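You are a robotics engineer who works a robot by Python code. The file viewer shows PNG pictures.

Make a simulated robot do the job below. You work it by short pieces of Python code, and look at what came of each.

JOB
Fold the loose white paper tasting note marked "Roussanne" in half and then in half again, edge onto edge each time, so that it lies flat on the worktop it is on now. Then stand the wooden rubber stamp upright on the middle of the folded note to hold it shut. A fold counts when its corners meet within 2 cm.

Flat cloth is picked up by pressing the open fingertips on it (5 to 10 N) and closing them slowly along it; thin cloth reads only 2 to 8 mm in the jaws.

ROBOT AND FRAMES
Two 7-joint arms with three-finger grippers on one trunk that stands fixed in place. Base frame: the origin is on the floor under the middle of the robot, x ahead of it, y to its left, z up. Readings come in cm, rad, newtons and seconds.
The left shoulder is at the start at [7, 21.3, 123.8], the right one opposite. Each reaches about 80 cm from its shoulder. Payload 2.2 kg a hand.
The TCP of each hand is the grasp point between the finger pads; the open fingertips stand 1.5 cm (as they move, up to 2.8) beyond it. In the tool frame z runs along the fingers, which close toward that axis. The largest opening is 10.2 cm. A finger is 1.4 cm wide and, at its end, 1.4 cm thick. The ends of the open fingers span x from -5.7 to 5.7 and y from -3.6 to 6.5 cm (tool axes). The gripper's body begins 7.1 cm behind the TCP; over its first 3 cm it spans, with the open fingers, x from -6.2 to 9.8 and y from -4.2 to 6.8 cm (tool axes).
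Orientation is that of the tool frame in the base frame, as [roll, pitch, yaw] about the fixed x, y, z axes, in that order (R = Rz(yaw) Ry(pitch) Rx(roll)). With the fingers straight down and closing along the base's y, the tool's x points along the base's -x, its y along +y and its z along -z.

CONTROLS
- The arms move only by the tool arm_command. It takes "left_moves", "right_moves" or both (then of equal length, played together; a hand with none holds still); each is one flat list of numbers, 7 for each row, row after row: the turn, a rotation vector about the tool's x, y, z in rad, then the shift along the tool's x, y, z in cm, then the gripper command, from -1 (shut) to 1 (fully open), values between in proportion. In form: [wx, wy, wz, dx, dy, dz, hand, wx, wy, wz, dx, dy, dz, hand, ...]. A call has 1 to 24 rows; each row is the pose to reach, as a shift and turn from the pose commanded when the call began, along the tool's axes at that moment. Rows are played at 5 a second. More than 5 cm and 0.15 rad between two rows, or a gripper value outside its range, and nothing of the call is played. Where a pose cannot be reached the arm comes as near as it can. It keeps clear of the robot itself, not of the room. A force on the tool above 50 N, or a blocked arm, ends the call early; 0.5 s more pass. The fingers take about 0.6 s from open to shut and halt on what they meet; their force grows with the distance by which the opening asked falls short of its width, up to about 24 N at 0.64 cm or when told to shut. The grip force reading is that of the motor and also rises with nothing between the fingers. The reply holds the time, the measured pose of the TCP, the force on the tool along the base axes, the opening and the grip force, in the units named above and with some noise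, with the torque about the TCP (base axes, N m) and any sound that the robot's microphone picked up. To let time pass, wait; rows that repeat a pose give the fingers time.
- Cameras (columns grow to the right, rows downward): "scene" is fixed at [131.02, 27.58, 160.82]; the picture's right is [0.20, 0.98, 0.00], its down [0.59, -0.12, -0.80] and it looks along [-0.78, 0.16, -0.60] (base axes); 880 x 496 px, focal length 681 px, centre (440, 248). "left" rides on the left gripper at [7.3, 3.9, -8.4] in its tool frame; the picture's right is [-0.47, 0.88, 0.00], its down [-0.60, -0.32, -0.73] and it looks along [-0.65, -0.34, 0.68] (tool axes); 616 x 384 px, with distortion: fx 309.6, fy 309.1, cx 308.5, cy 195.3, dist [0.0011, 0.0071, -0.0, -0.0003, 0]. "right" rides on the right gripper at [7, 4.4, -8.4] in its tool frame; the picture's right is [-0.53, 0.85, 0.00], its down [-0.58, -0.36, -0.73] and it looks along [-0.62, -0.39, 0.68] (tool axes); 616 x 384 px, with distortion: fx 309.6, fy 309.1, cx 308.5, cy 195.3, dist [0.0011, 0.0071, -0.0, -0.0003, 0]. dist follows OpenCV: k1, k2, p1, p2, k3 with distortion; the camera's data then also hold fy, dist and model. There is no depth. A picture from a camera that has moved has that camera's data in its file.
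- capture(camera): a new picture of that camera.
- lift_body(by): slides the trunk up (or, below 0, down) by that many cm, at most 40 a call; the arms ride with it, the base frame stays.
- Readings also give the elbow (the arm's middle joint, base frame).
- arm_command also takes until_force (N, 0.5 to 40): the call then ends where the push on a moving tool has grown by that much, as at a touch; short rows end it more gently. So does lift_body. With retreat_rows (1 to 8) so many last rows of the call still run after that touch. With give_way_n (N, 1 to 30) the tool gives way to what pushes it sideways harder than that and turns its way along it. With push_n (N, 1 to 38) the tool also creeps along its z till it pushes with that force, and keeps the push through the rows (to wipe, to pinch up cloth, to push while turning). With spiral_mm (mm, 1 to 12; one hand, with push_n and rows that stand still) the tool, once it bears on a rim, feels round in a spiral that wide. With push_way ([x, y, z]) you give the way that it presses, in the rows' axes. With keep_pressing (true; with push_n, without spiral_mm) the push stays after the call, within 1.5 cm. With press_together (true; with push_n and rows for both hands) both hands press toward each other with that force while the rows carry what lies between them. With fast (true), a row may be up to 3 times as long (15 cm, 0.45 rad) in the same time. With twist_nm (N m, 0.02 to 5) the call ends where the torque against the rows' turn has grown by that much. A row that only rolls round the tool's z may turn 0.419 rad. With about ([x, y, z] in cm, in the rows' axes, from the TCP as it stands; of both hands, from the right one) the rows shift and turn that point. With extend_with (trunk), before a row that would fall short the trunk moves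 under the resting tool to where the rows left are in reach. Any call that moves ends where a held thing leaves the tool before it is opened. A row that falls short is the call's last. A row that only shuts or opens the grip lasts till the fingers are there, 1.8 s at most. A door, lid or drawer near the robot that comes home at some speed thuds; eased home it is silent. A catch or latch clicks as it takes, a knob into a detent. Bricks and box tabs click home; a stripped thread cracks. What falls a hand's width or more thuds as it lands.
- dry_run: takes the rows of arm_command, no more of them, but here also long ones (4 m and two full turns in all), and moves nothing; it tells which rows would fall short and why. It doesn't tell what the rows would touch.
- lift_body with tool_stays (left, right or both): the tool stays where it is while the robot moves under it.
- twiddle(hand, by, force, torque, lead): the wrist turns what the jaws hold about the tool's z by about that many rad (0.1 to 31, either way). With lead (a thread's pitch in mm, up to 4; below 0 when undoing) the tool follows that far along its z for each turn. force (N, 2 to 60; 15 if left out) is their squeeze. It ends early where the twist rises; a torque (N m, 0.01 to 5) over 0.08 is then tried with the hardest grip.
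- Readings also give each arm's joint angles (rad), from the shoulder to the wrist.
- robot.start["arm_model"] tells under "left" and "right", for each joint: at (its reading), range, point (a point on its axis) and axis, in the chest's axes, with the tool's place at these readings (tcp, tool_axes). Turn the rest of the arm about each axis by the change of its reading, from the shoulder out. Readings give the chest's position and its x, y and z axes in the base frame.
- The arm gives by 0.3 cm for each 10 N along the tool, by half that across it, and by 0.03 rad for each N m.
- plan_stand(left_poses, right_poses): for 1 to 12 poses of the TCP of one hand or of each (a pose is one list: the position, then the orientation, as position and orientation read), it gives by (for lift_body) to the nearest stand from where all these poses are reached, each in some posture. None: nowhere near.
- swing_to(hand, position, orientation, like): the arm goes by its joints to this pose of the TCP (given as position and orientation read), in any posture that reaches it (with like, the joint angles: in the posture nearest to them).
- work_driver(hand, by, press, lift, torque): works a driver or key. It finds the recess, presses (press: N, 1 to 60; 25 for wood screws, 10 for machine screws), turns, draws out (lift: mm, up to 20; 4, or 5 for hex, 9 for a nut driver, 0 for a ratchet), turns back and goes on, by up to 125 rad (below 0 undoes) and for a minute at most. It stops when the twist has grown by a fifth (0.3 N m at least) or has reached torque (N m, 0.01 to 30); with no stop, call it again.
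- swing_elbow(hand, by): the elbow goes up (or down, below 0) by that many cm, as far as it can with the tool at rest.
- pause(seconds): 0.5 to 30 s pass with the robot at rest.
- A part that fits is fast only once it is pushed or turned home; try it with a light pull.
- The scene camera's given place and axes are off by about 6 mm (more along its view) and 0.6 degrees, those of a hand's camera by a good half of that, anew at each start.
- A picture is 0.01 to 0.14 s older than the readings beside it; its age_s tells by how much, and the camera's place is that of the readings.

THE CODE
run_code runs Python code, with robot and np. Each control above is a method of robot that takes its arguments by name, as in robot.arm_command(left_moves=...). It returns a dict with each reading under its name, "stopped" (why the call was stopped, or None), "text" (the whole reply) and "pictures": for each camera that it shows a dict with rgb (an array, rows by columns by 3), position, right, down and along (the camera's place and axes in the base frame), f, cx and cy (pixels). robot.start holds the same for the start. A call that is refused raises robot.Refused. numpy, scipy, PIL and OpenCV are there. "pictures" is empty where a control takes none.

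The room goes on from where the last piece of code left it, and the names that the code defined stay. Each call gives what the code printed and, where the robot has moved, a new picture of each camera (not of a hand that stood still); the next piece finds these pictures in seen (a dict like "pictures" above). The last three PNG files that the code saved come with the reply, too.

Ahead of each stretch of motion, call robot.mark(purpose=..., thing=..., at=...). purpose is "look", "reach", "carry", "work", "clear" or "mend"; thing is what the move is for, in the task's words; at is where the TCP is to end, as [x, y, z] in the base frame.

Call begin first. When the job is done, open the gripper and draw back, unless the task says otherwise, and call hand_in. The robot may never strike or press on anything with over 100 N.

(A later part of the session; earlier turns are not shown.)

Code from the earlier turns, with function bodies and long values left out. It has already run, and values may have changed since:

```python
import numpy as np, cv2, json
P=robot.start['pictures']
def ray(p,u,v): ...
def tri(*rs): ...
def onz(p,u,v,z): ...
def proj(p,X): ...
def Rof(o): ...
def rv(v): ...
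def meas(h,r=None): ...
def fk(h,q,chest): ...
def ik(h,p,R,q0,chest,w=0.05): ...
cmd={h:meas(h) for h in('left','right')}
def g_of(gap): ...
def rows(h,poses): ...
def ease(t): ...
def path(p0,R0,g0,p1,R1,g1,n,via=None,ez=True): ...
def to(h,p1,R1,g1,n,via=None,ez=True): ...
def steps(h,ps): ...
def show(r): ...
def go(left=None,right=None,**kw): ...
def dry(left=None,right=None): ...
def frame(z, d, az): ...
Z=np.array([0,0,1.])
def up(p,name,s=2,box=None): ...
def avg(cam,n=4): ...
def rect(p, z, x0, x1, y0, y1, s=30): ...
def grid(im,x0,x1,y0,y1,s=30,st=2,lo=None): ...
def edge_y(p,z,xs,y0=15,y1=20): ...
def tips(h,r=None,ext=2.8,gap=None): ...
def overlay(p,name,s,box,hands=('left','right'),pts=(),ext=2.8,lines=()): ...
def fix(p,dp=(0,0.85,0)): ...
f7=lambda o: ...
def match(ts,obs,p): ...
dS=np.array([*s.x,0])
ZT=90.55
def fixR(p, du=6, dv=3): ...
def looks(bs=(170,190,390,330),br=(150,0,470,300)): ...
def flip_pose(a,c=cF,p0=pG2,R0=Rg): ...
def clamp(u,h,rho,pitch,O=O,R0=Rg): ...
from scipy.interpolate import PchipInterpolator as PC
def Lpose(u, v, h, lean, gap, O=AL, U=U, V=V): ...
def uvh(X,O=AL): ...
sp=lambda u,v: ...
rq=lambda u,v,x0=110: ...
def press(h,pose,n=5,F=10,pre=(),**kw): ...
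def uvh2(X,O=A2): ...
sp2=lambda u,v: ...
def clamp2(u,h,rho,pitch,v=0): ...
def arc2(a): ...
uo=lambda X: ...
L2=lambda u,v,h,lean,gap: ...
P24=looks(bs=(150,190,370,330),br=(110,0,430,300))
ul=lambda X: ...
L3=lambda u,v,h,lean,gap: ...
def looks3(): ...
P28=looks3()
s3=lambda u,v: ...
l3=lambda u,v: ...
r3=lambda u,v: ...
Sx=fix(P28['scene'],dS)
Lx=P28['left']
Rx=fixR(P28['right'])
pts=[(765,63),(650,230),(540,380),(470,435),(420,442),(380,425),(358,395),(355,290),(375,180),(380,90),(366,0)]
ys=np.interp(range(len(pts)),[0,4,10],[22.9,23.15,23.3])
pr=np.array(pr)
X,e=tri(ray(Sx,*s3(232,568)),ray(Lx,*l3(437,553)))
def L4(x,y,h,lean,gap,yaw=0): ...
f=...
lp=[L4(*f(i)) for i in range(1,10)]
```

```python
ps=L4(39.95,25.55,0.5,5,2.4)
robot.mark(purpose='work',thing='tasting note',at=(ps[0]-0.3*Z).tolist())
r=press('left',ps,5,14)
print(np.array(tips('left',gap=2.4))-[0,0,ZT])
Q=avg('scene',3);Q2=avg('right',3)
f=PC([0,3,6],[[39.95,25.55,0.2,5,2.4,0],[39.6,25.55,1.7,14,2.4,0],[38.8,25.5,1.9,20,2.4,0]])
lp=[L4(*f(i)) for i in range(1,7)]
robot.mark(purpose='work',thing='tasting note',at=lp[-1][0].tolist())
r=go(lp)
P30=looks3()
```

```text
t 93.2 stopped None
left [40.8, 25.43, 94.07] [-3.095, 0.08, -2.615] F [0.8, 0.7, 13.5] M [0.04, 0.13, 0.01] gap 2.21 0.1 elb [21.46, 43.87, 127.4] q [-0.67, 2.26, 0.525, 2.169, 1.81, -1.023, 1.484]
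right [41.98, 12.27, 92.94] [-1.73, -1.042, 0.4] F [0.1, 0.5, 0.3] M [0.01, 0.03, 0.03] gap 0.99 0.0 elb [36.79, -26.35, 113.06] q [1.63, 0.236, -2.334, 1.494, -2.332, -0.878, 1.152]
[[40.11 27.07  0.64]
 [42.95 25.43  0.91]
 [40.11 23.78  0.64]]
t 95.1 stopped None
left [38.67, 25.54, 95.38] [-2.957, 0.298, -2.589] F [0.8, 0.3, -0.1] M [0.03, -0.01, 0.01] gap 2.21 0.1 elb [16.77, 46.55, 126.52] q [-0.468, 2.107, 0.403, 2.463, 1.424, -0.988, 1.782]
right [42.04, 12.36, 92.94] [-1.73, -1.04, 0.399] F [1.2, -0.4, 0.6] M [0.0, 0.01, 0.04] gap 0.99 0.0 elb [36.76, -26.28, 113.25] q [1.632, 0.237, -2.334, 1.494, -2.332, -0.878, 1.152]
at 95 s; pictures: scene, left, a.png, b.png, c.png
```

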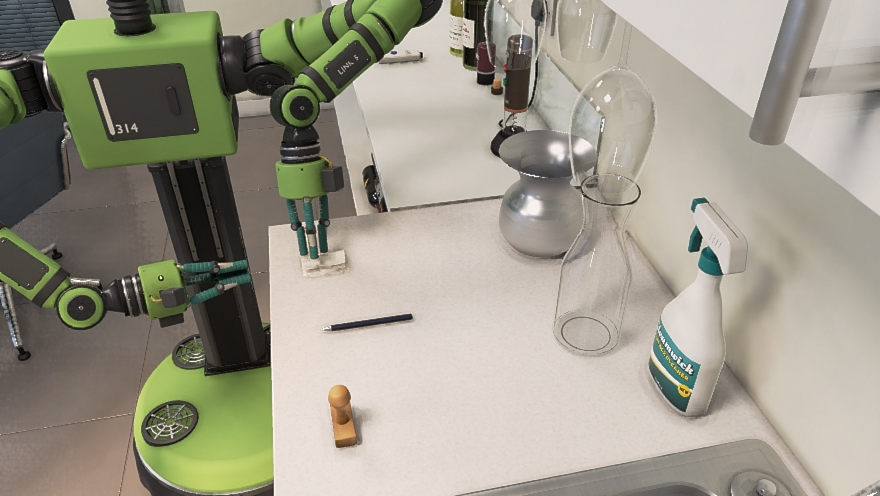

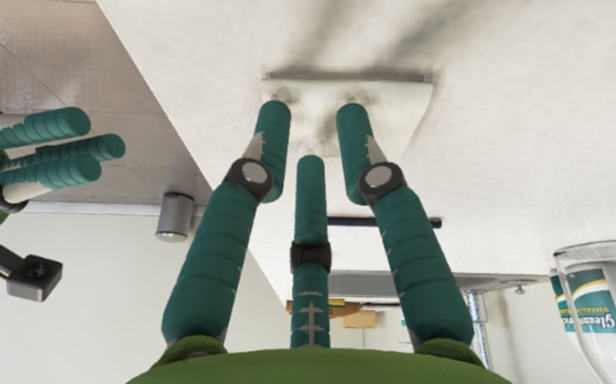

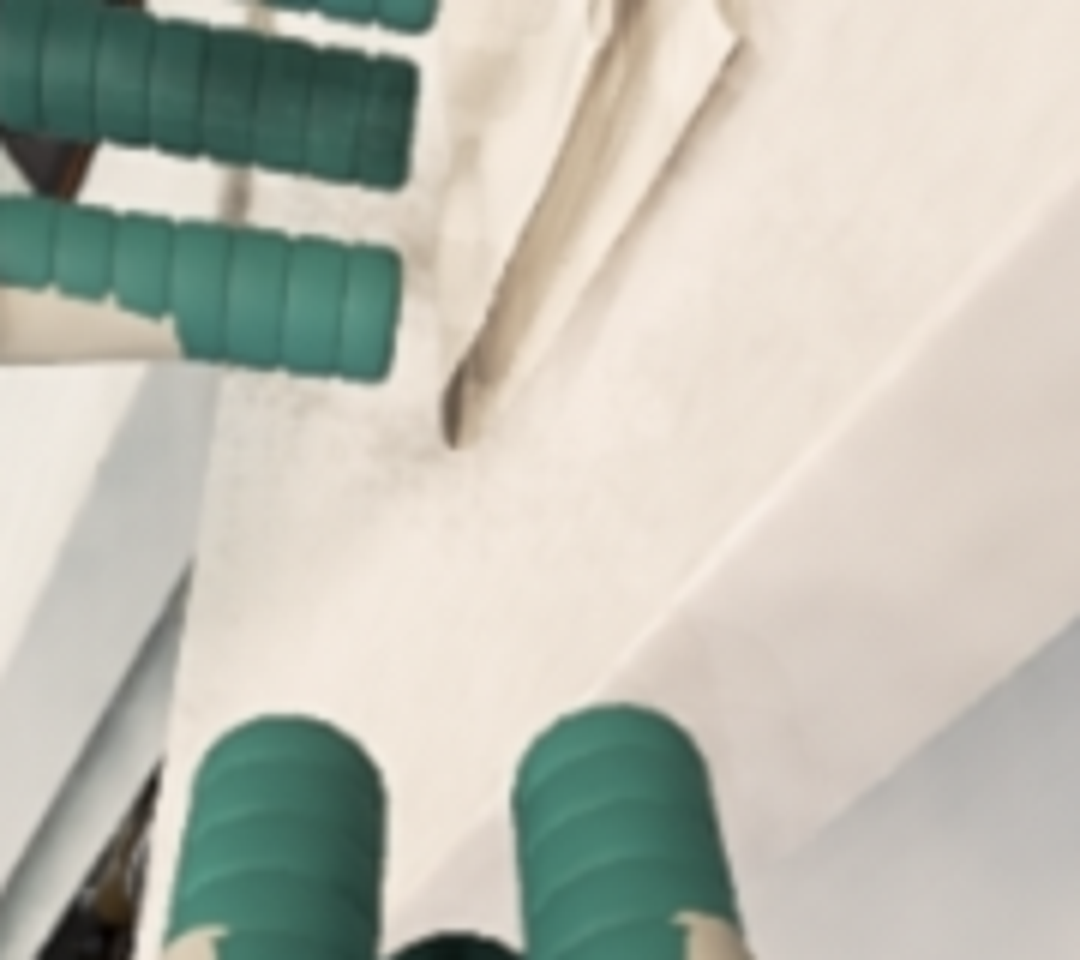

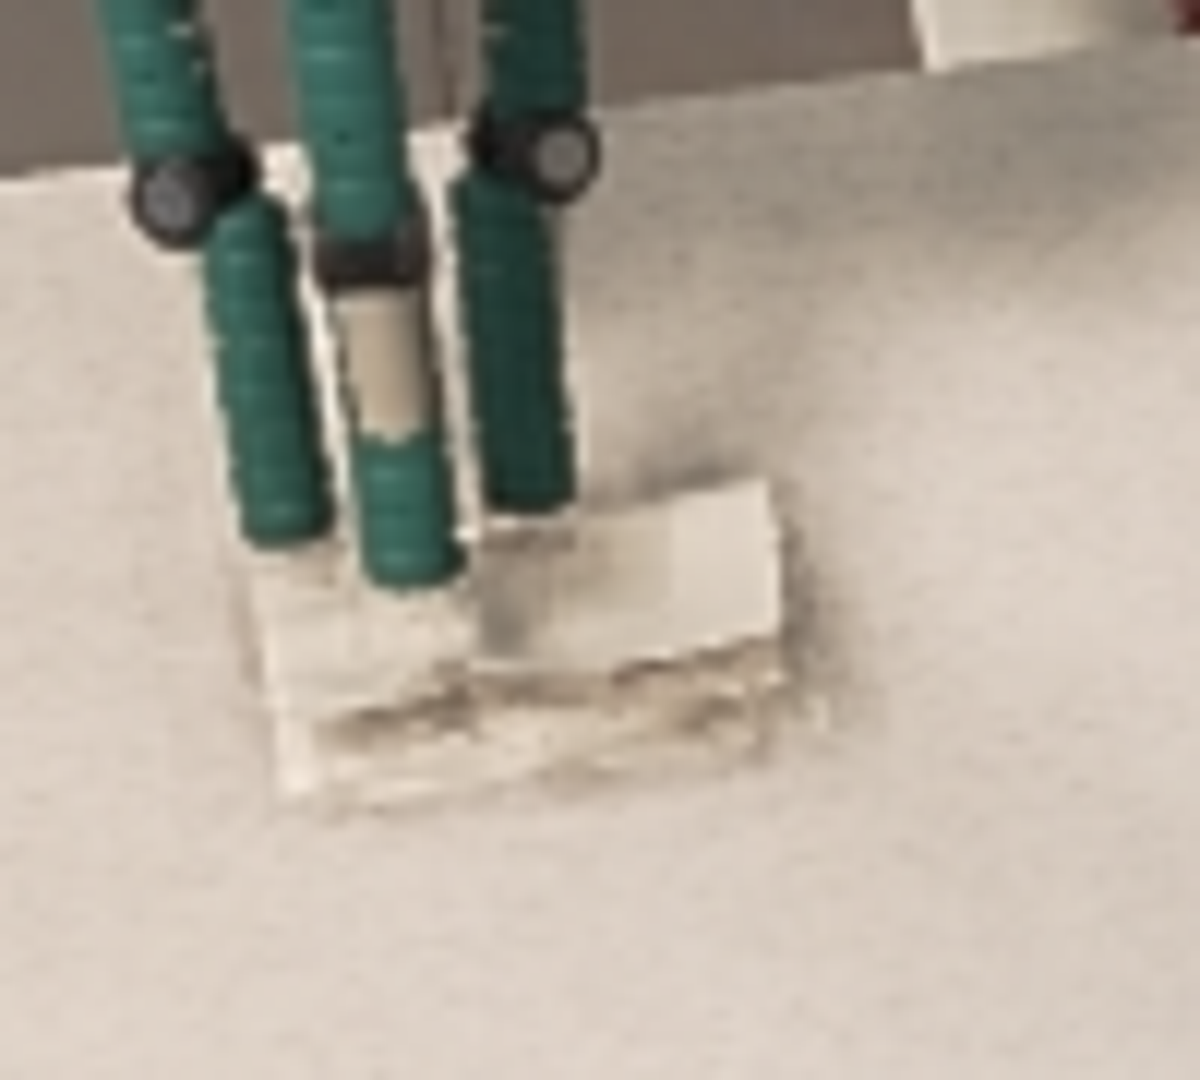

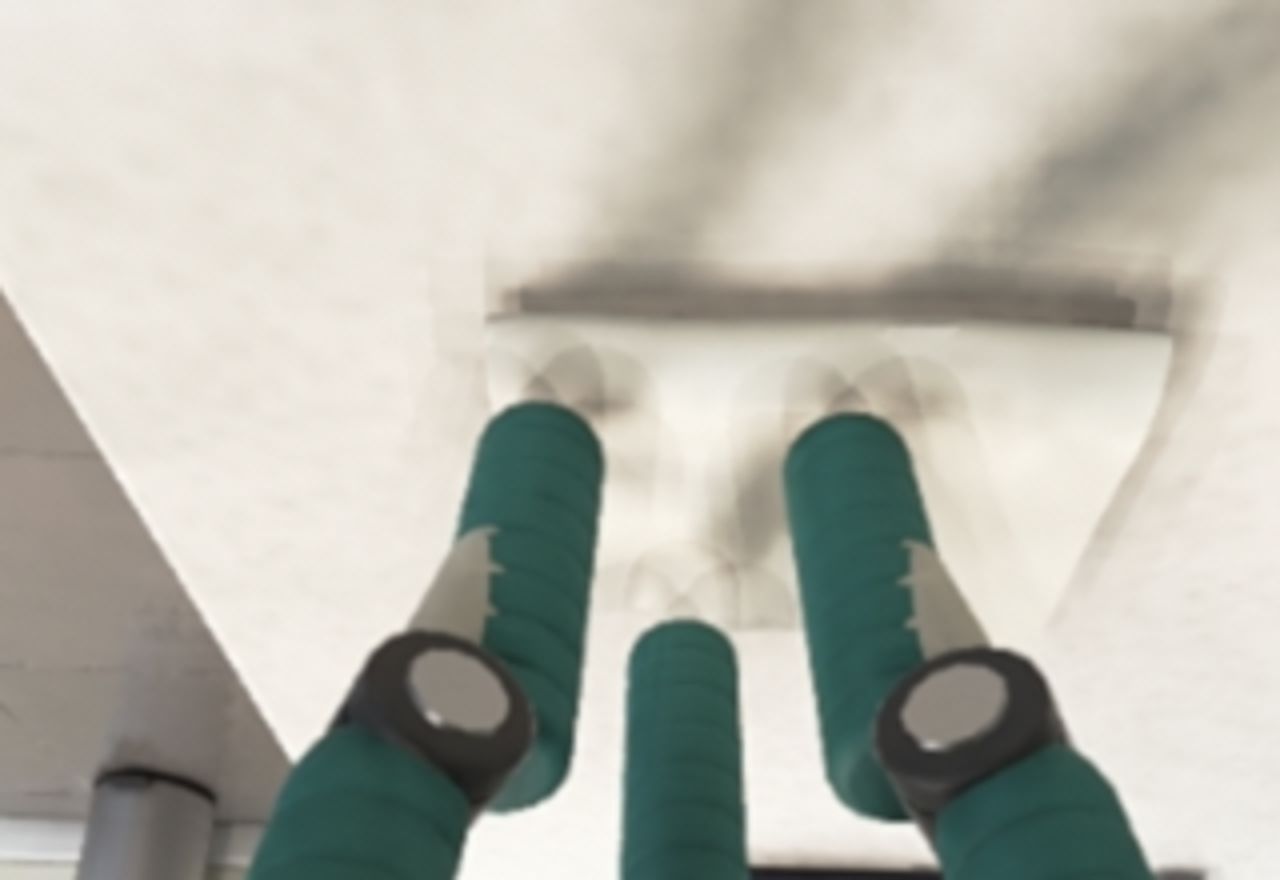

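```python
Lx=P30['left']
for px in((487,322),(800,325),(1170,335)):print(onz(Lx,*l3(*px),ZT+0.7))
print(np.array(tips('left',gap=2.4))-[0,0,ZT])
X,e=tri(ray(Lx,*l3(487,322)),ray(fixR(P30['right']),*r3(455,448)));print(X-[0,0,ZT],e)
f=PC([0,3],[[38.8,25.5,1.9,20,2.4,0],[38.8,25.65,0.65,12,2.4,0]])
lp=[L4(*f(i)) for i in range(1,4)]
robot.mark(purpose='work',thing='tasting note',at=(lp[-1][0]-0.5*Z).tolist())
r=go(lp)
r=press('left',lp[-1],5,16)
print(np.array(tips('left',gap=2.4))-[0,0,ZT])
P31=looks3()
```

```text
[37.97 23.39 91.25]
[37.83 26.56 91.25]
[37.75 30.32 91.25]
[[38.73 27.17  1.87]
 [41.41 25.53  2.85]
 [38.74 23.88  1.88]]
[37.87 23.33  0.7 ] [np.float64(0.09510073065958134), np.float64(0.09510073065958866)]
t 96.2 stopped None
left [39.08, 25.81, 94.28] [-3.03, 0.184, -2.608] F [0.0, 0.6, 3.7] M [0.03, 0.04, 0.01] gap 2.13 0.1 elb [18.74, 45.43, 127.28] q [-0.552, 2.176, 0.44, 2.34, 1.613, -0.979, 1.637]
right [42.02, 12.33, 92.96] [-1.73, -1.04, 0.399] F [-0.1, 0.1, 0.7] M [0.0, -0.01, 0.02] gap 0.99 0.0 elb [36.76, -26.28, 113.25] q [1.632, 0.237, -2.334, 1.494, -2.332, -0.878, 1.152]
t 97.3 stopped None
left [39.08, 25.67, 94.18] [-3.033, 0.188, -2.606] F [-0.9, 2.3, 15.5] M [0.13, 0.17, -0.03] gap 2.13 0.1 elb [18.94, 45.25, 127.4] q [-0.562, 2.183, 0.442, 2.337, 1.607, -0.976, 1.644]
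right [41.86, 12.2, 92.98] [-1.729, -1.042, 0.398] F [-0.3, 0.2, 0.2] M [-0.02, 0.01, 0.0] gap 0.99 0.0 elb [36.76, -26.28, 113.25] q [1.632, 0.236, -2.334, 1.494, -2.332, -0.878, 1.152]
[[38.75 27.32  0.69]
 [41.54 25.68  1.3 ]
 [38.76 24.03  0.69]]
at 97 s; pictures: scene, left, a.png, b.png, c.png
```

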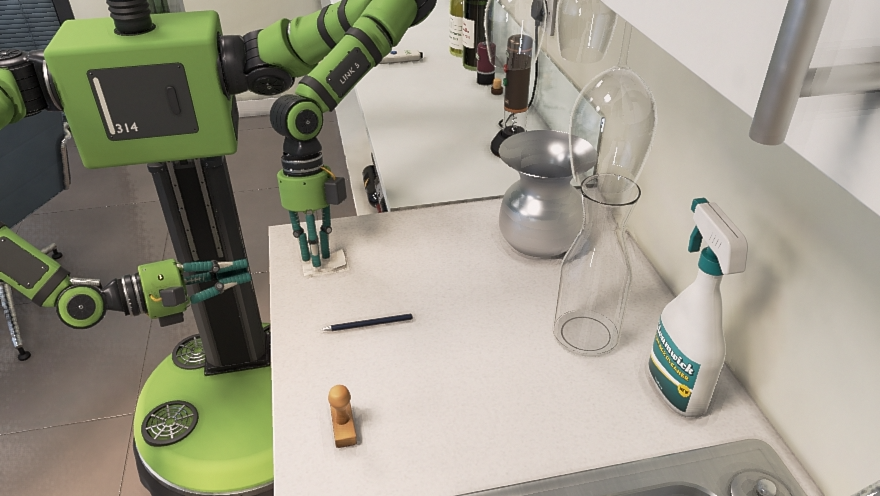

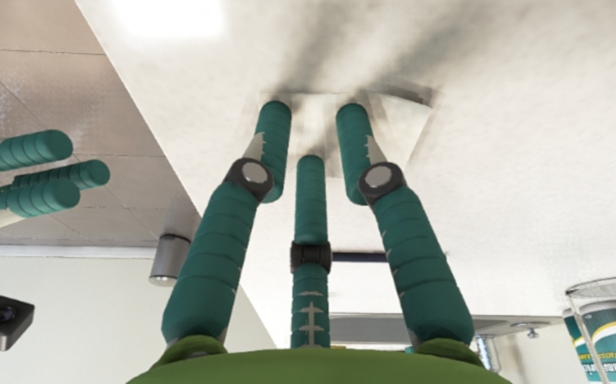

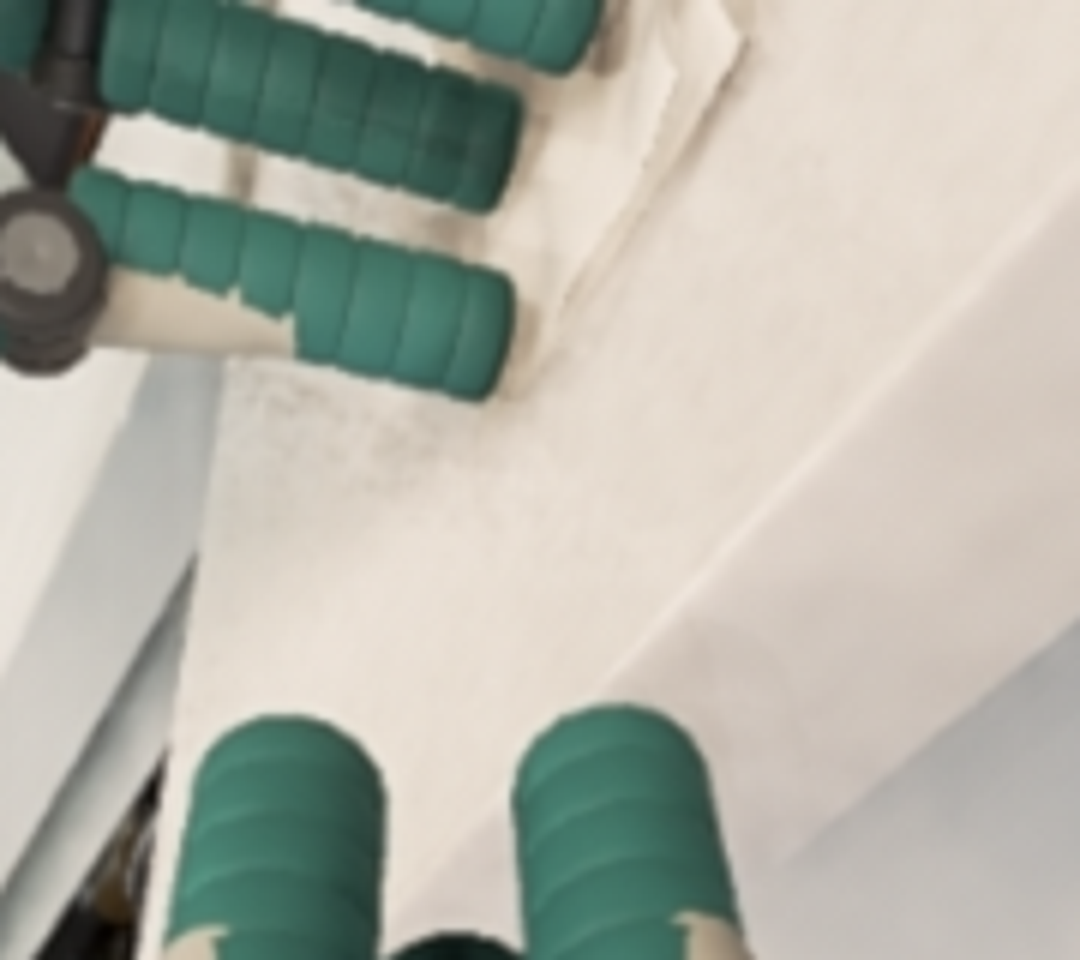

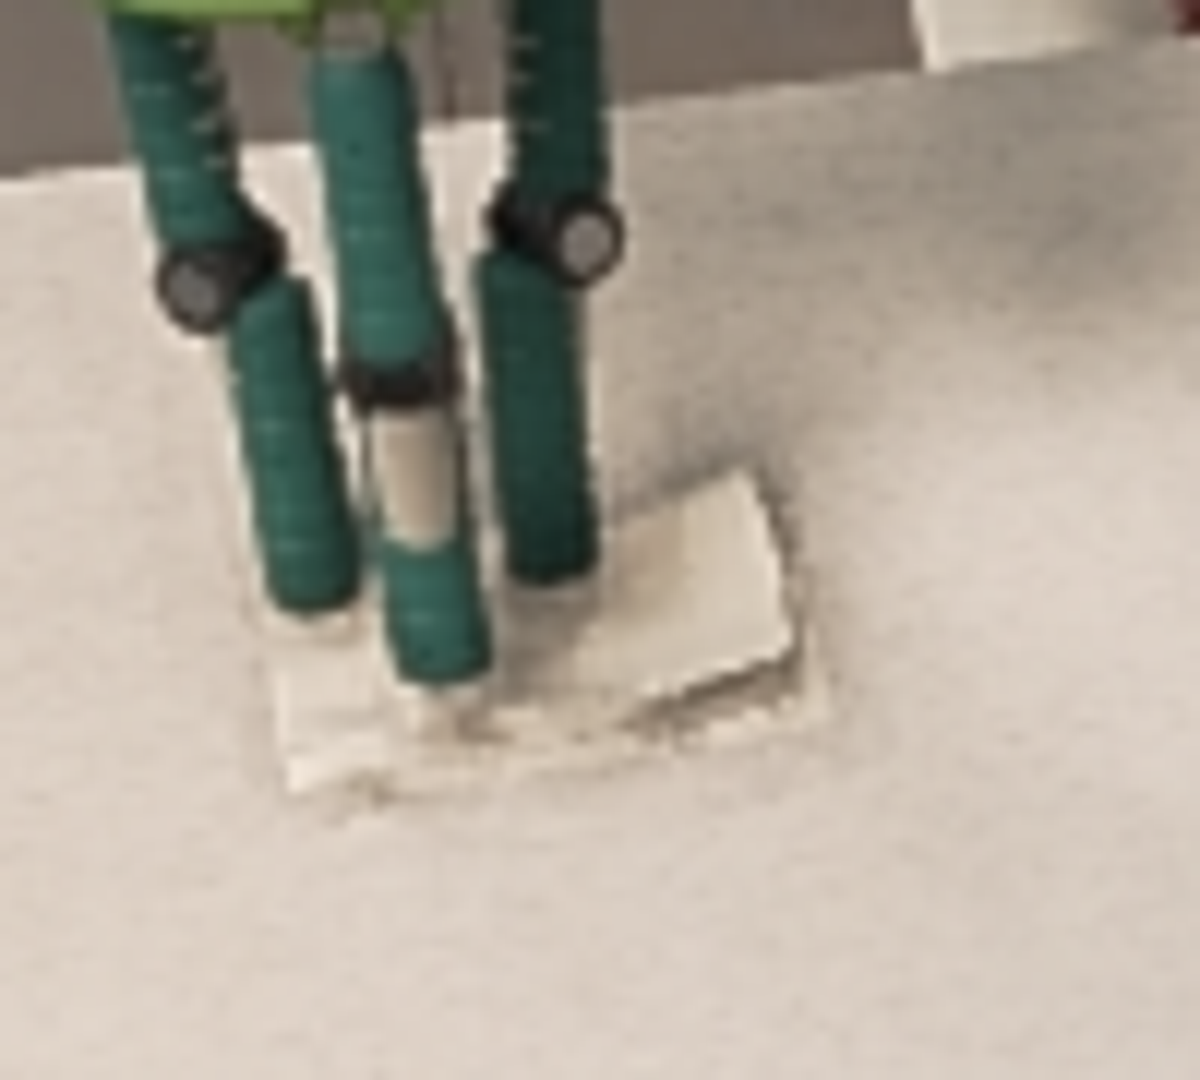

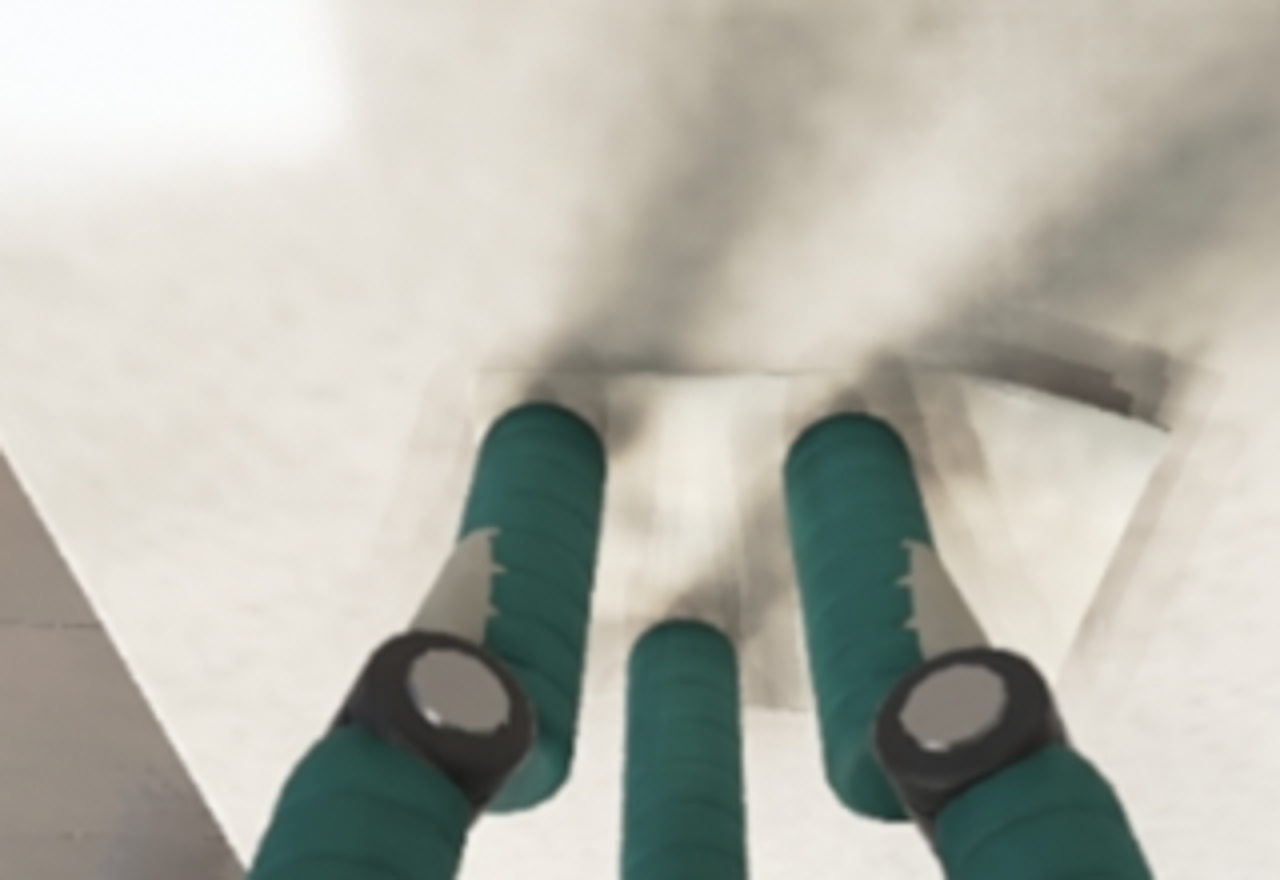

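```python
cmd['left']=(meas('left')[0],cmd['left'][1])
f=PC([0,2,5,8],[[38.78,25.67,0.2,12,2.4,0],[38.7,25.8,1.7,15,2.4,0],[38.45,27.6,2.0,15,2.9,1],[38.55,27.75,0.8,7,2.9,1]])
lp=[L4(*f(i)) for i in range(1,9)]
robot.mark(purpose='work',thing='tasting note',at=(lp[-1][0]-0.6*Z).tolist())
r=go(lp)
r=press('left',L4(38.55,27.75,0.6,5,2.9,1),5,16)
print(np.array(tips('left',gap=2.9))-[0,0,ZT])
P32=looks3()
```

```text
t 99.6 stopped None
left [39.36, 27.86, 94.15] [-3.08, 0.1, -2.595] F [-0.1, -0.4, 3.4] M [-0.03, 0.0, 0.0] gap 2.68 0.1 elb [18.61, 45.87, 126.89] q [-0.553, 2.159, 0.419, 2.239, 1.749, -1.037, 1.477]
right [41.99, 12.4, 93.03] [-1.729, -1.041, 0.399] F [0.1, -0.1, 0.2] M [0.01, -0.02, -0.01] gap 0.99 0.1 elb [36.76, -26.28, 113.25] q [1.632, 0.237, -2.334, 1.494, -2.332, -0.878, 1.154]
t 100.8 stopped None
left [39.21, 27.81, 93.88] [-3.1, 0.079, -2.599] F [-1.1, 2.8, 15.3] M [0.09, 0.2, 0.02] gap 2.68 0.8 elb [19.09, 45.23, 127.11] q [-0.585, 2.183, 0.436, 2.206, 1.789, -1.047, 1.449]
right [41.75, 12.44, 93.04] [-1.728, -1.041, 0.398] F [-0.1, -0.7, -0.3] M [-0.05, -0.01, 0.01] gap 0.99 0.1 elb [36.76, -26.28, 113.25] q [1.632, 0.236, -2.334, 1.494, -2.332, -0.88, 1.154]
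[[38.36 29.67  0.45]
 [41.6  27.86  0.73]
 [38.42 25.94  0.44]]
at 101 s; pictures: scene, left, a.png, b.png, c.png
```

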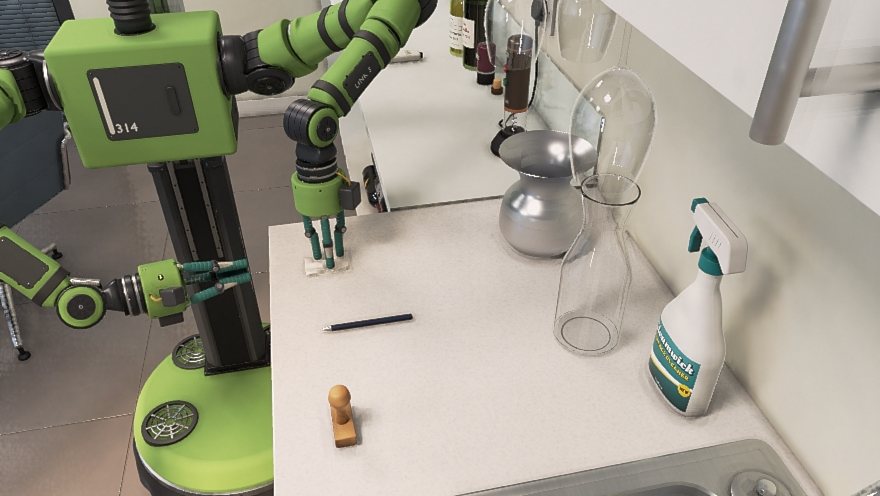

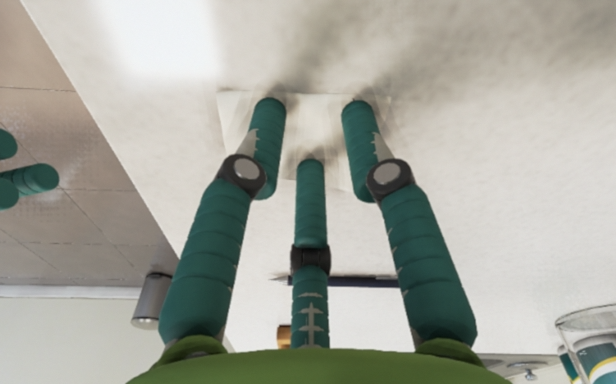

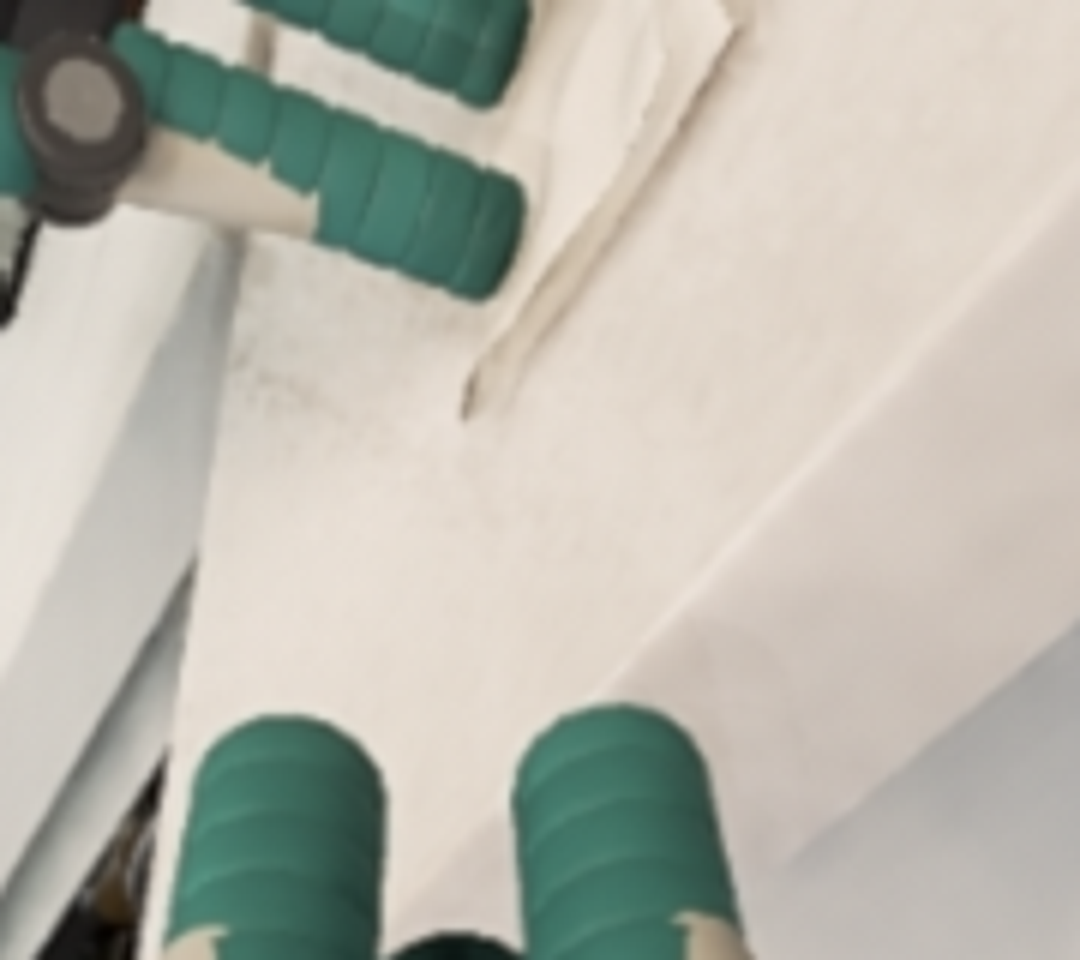

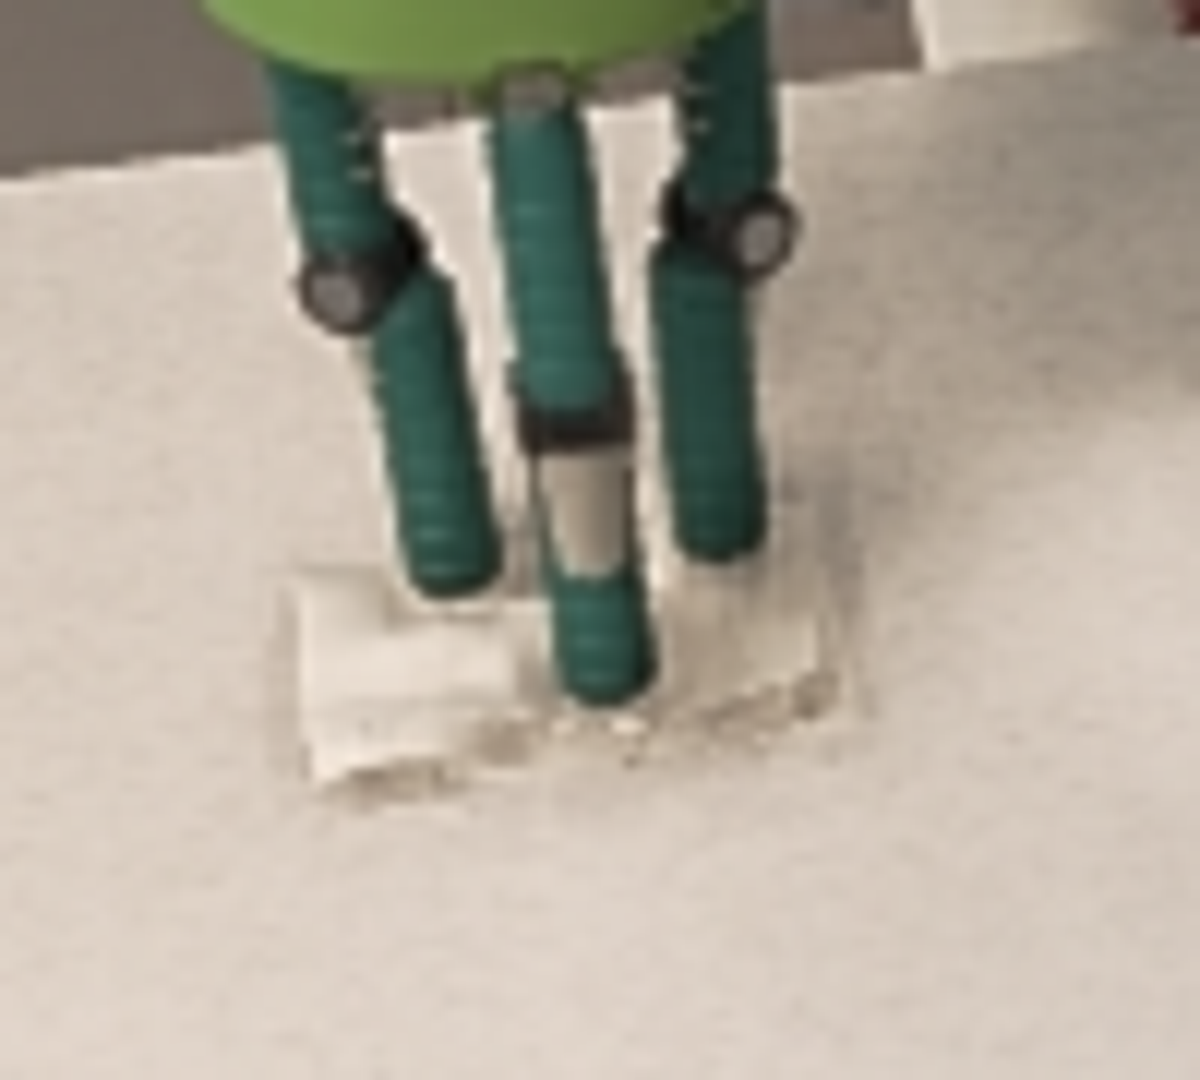

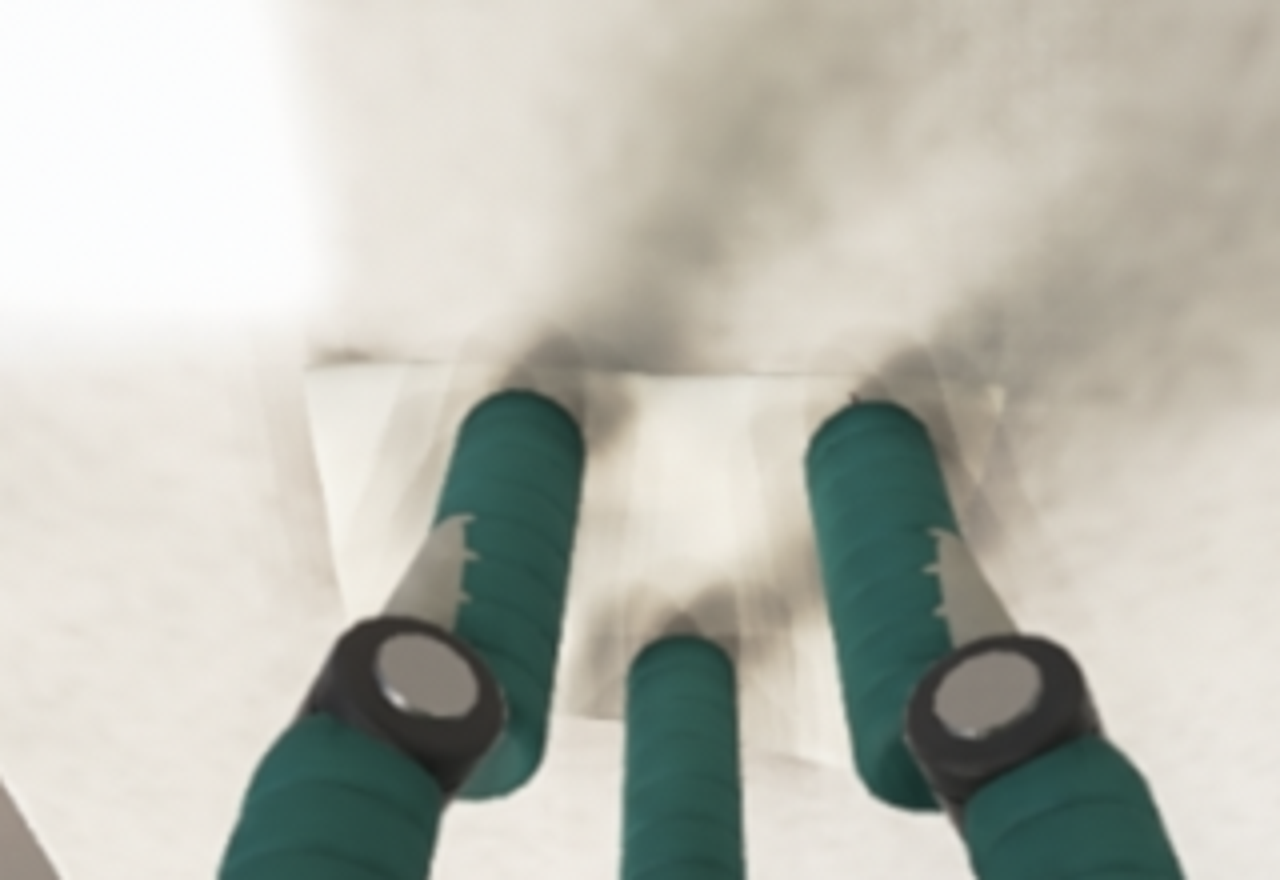

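```python
cmd['left']=(meas('left')[0],cmd['left'][1])
f=PC([0,3,6],[[38.4,27.8,0.0,5,2.9,1],[38.5,27.8,2.6,8,3.0,1],[40.0,27.6,6.0,13,3.6,2]])
lp=[L4(*f(i)) for i in range(1,7)]
robot.mark(purpose='clear',thing='tasting note',at=lp[-1][0].tolist())
r=go(lp)
P33=looks3()
up(P33['left'],'c.png',5,(180,0,440,160))
Sx=fix(P33['scene'],dS)
print('knob',tri(ray(Sx,339.2,396.0),ray(P24['left'],531/2-.5,604/2-.5),ray(P['left'],396.3,273)))
print('knob2',tri(ray(Sx,339.2,396.0),ray(P['left'],396.3,273)))
for px in((336,447.2),(356.3,444.3)):print(onz(Sx,px[0]-.5,px[1]-.5,ZT))
```

```text
t 102.6 stopped None
left [40.64, 27.67, 99.39] [-3.027, 0.194, -2.573] F [-0.5, -0.2, -0.3] M [-0.01, 0.03, -0.03] gap 3.35 0.1 elb [16.12, 45.98, 128.31] q [-0.408, 2.15, 0.454, 2.244, 1.791, -1.098, 1.485]
right [42.03, 12.38, 93.01] [-1.729, -1.04, 0.401] F [-0.5, -0.1, 0.3] M [0.0, 0.01, -0.01] gap 0.99 0.1 elb [36.76, -26.28, 113.25] q [1.632, 0.237, -2.334, 1.494, -2.332, -0.88, 1.154]
knob (array([74.18, 27.02, 96.37]), [np.float64(0.1122562622463037), np.float64(0.21273328656333845), np.float64(0.14166165266960318)])
knob2 (array([74.19, 27.1 , 96.51]), [np.float64(0.0022525123016044293), np.float64(0.002252512301615572)])
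[76.95 25.89 90.55]
[77.02 28.39 90.55]
at 103 s; pictures: scene, left, a.png, b.png, c.png
```

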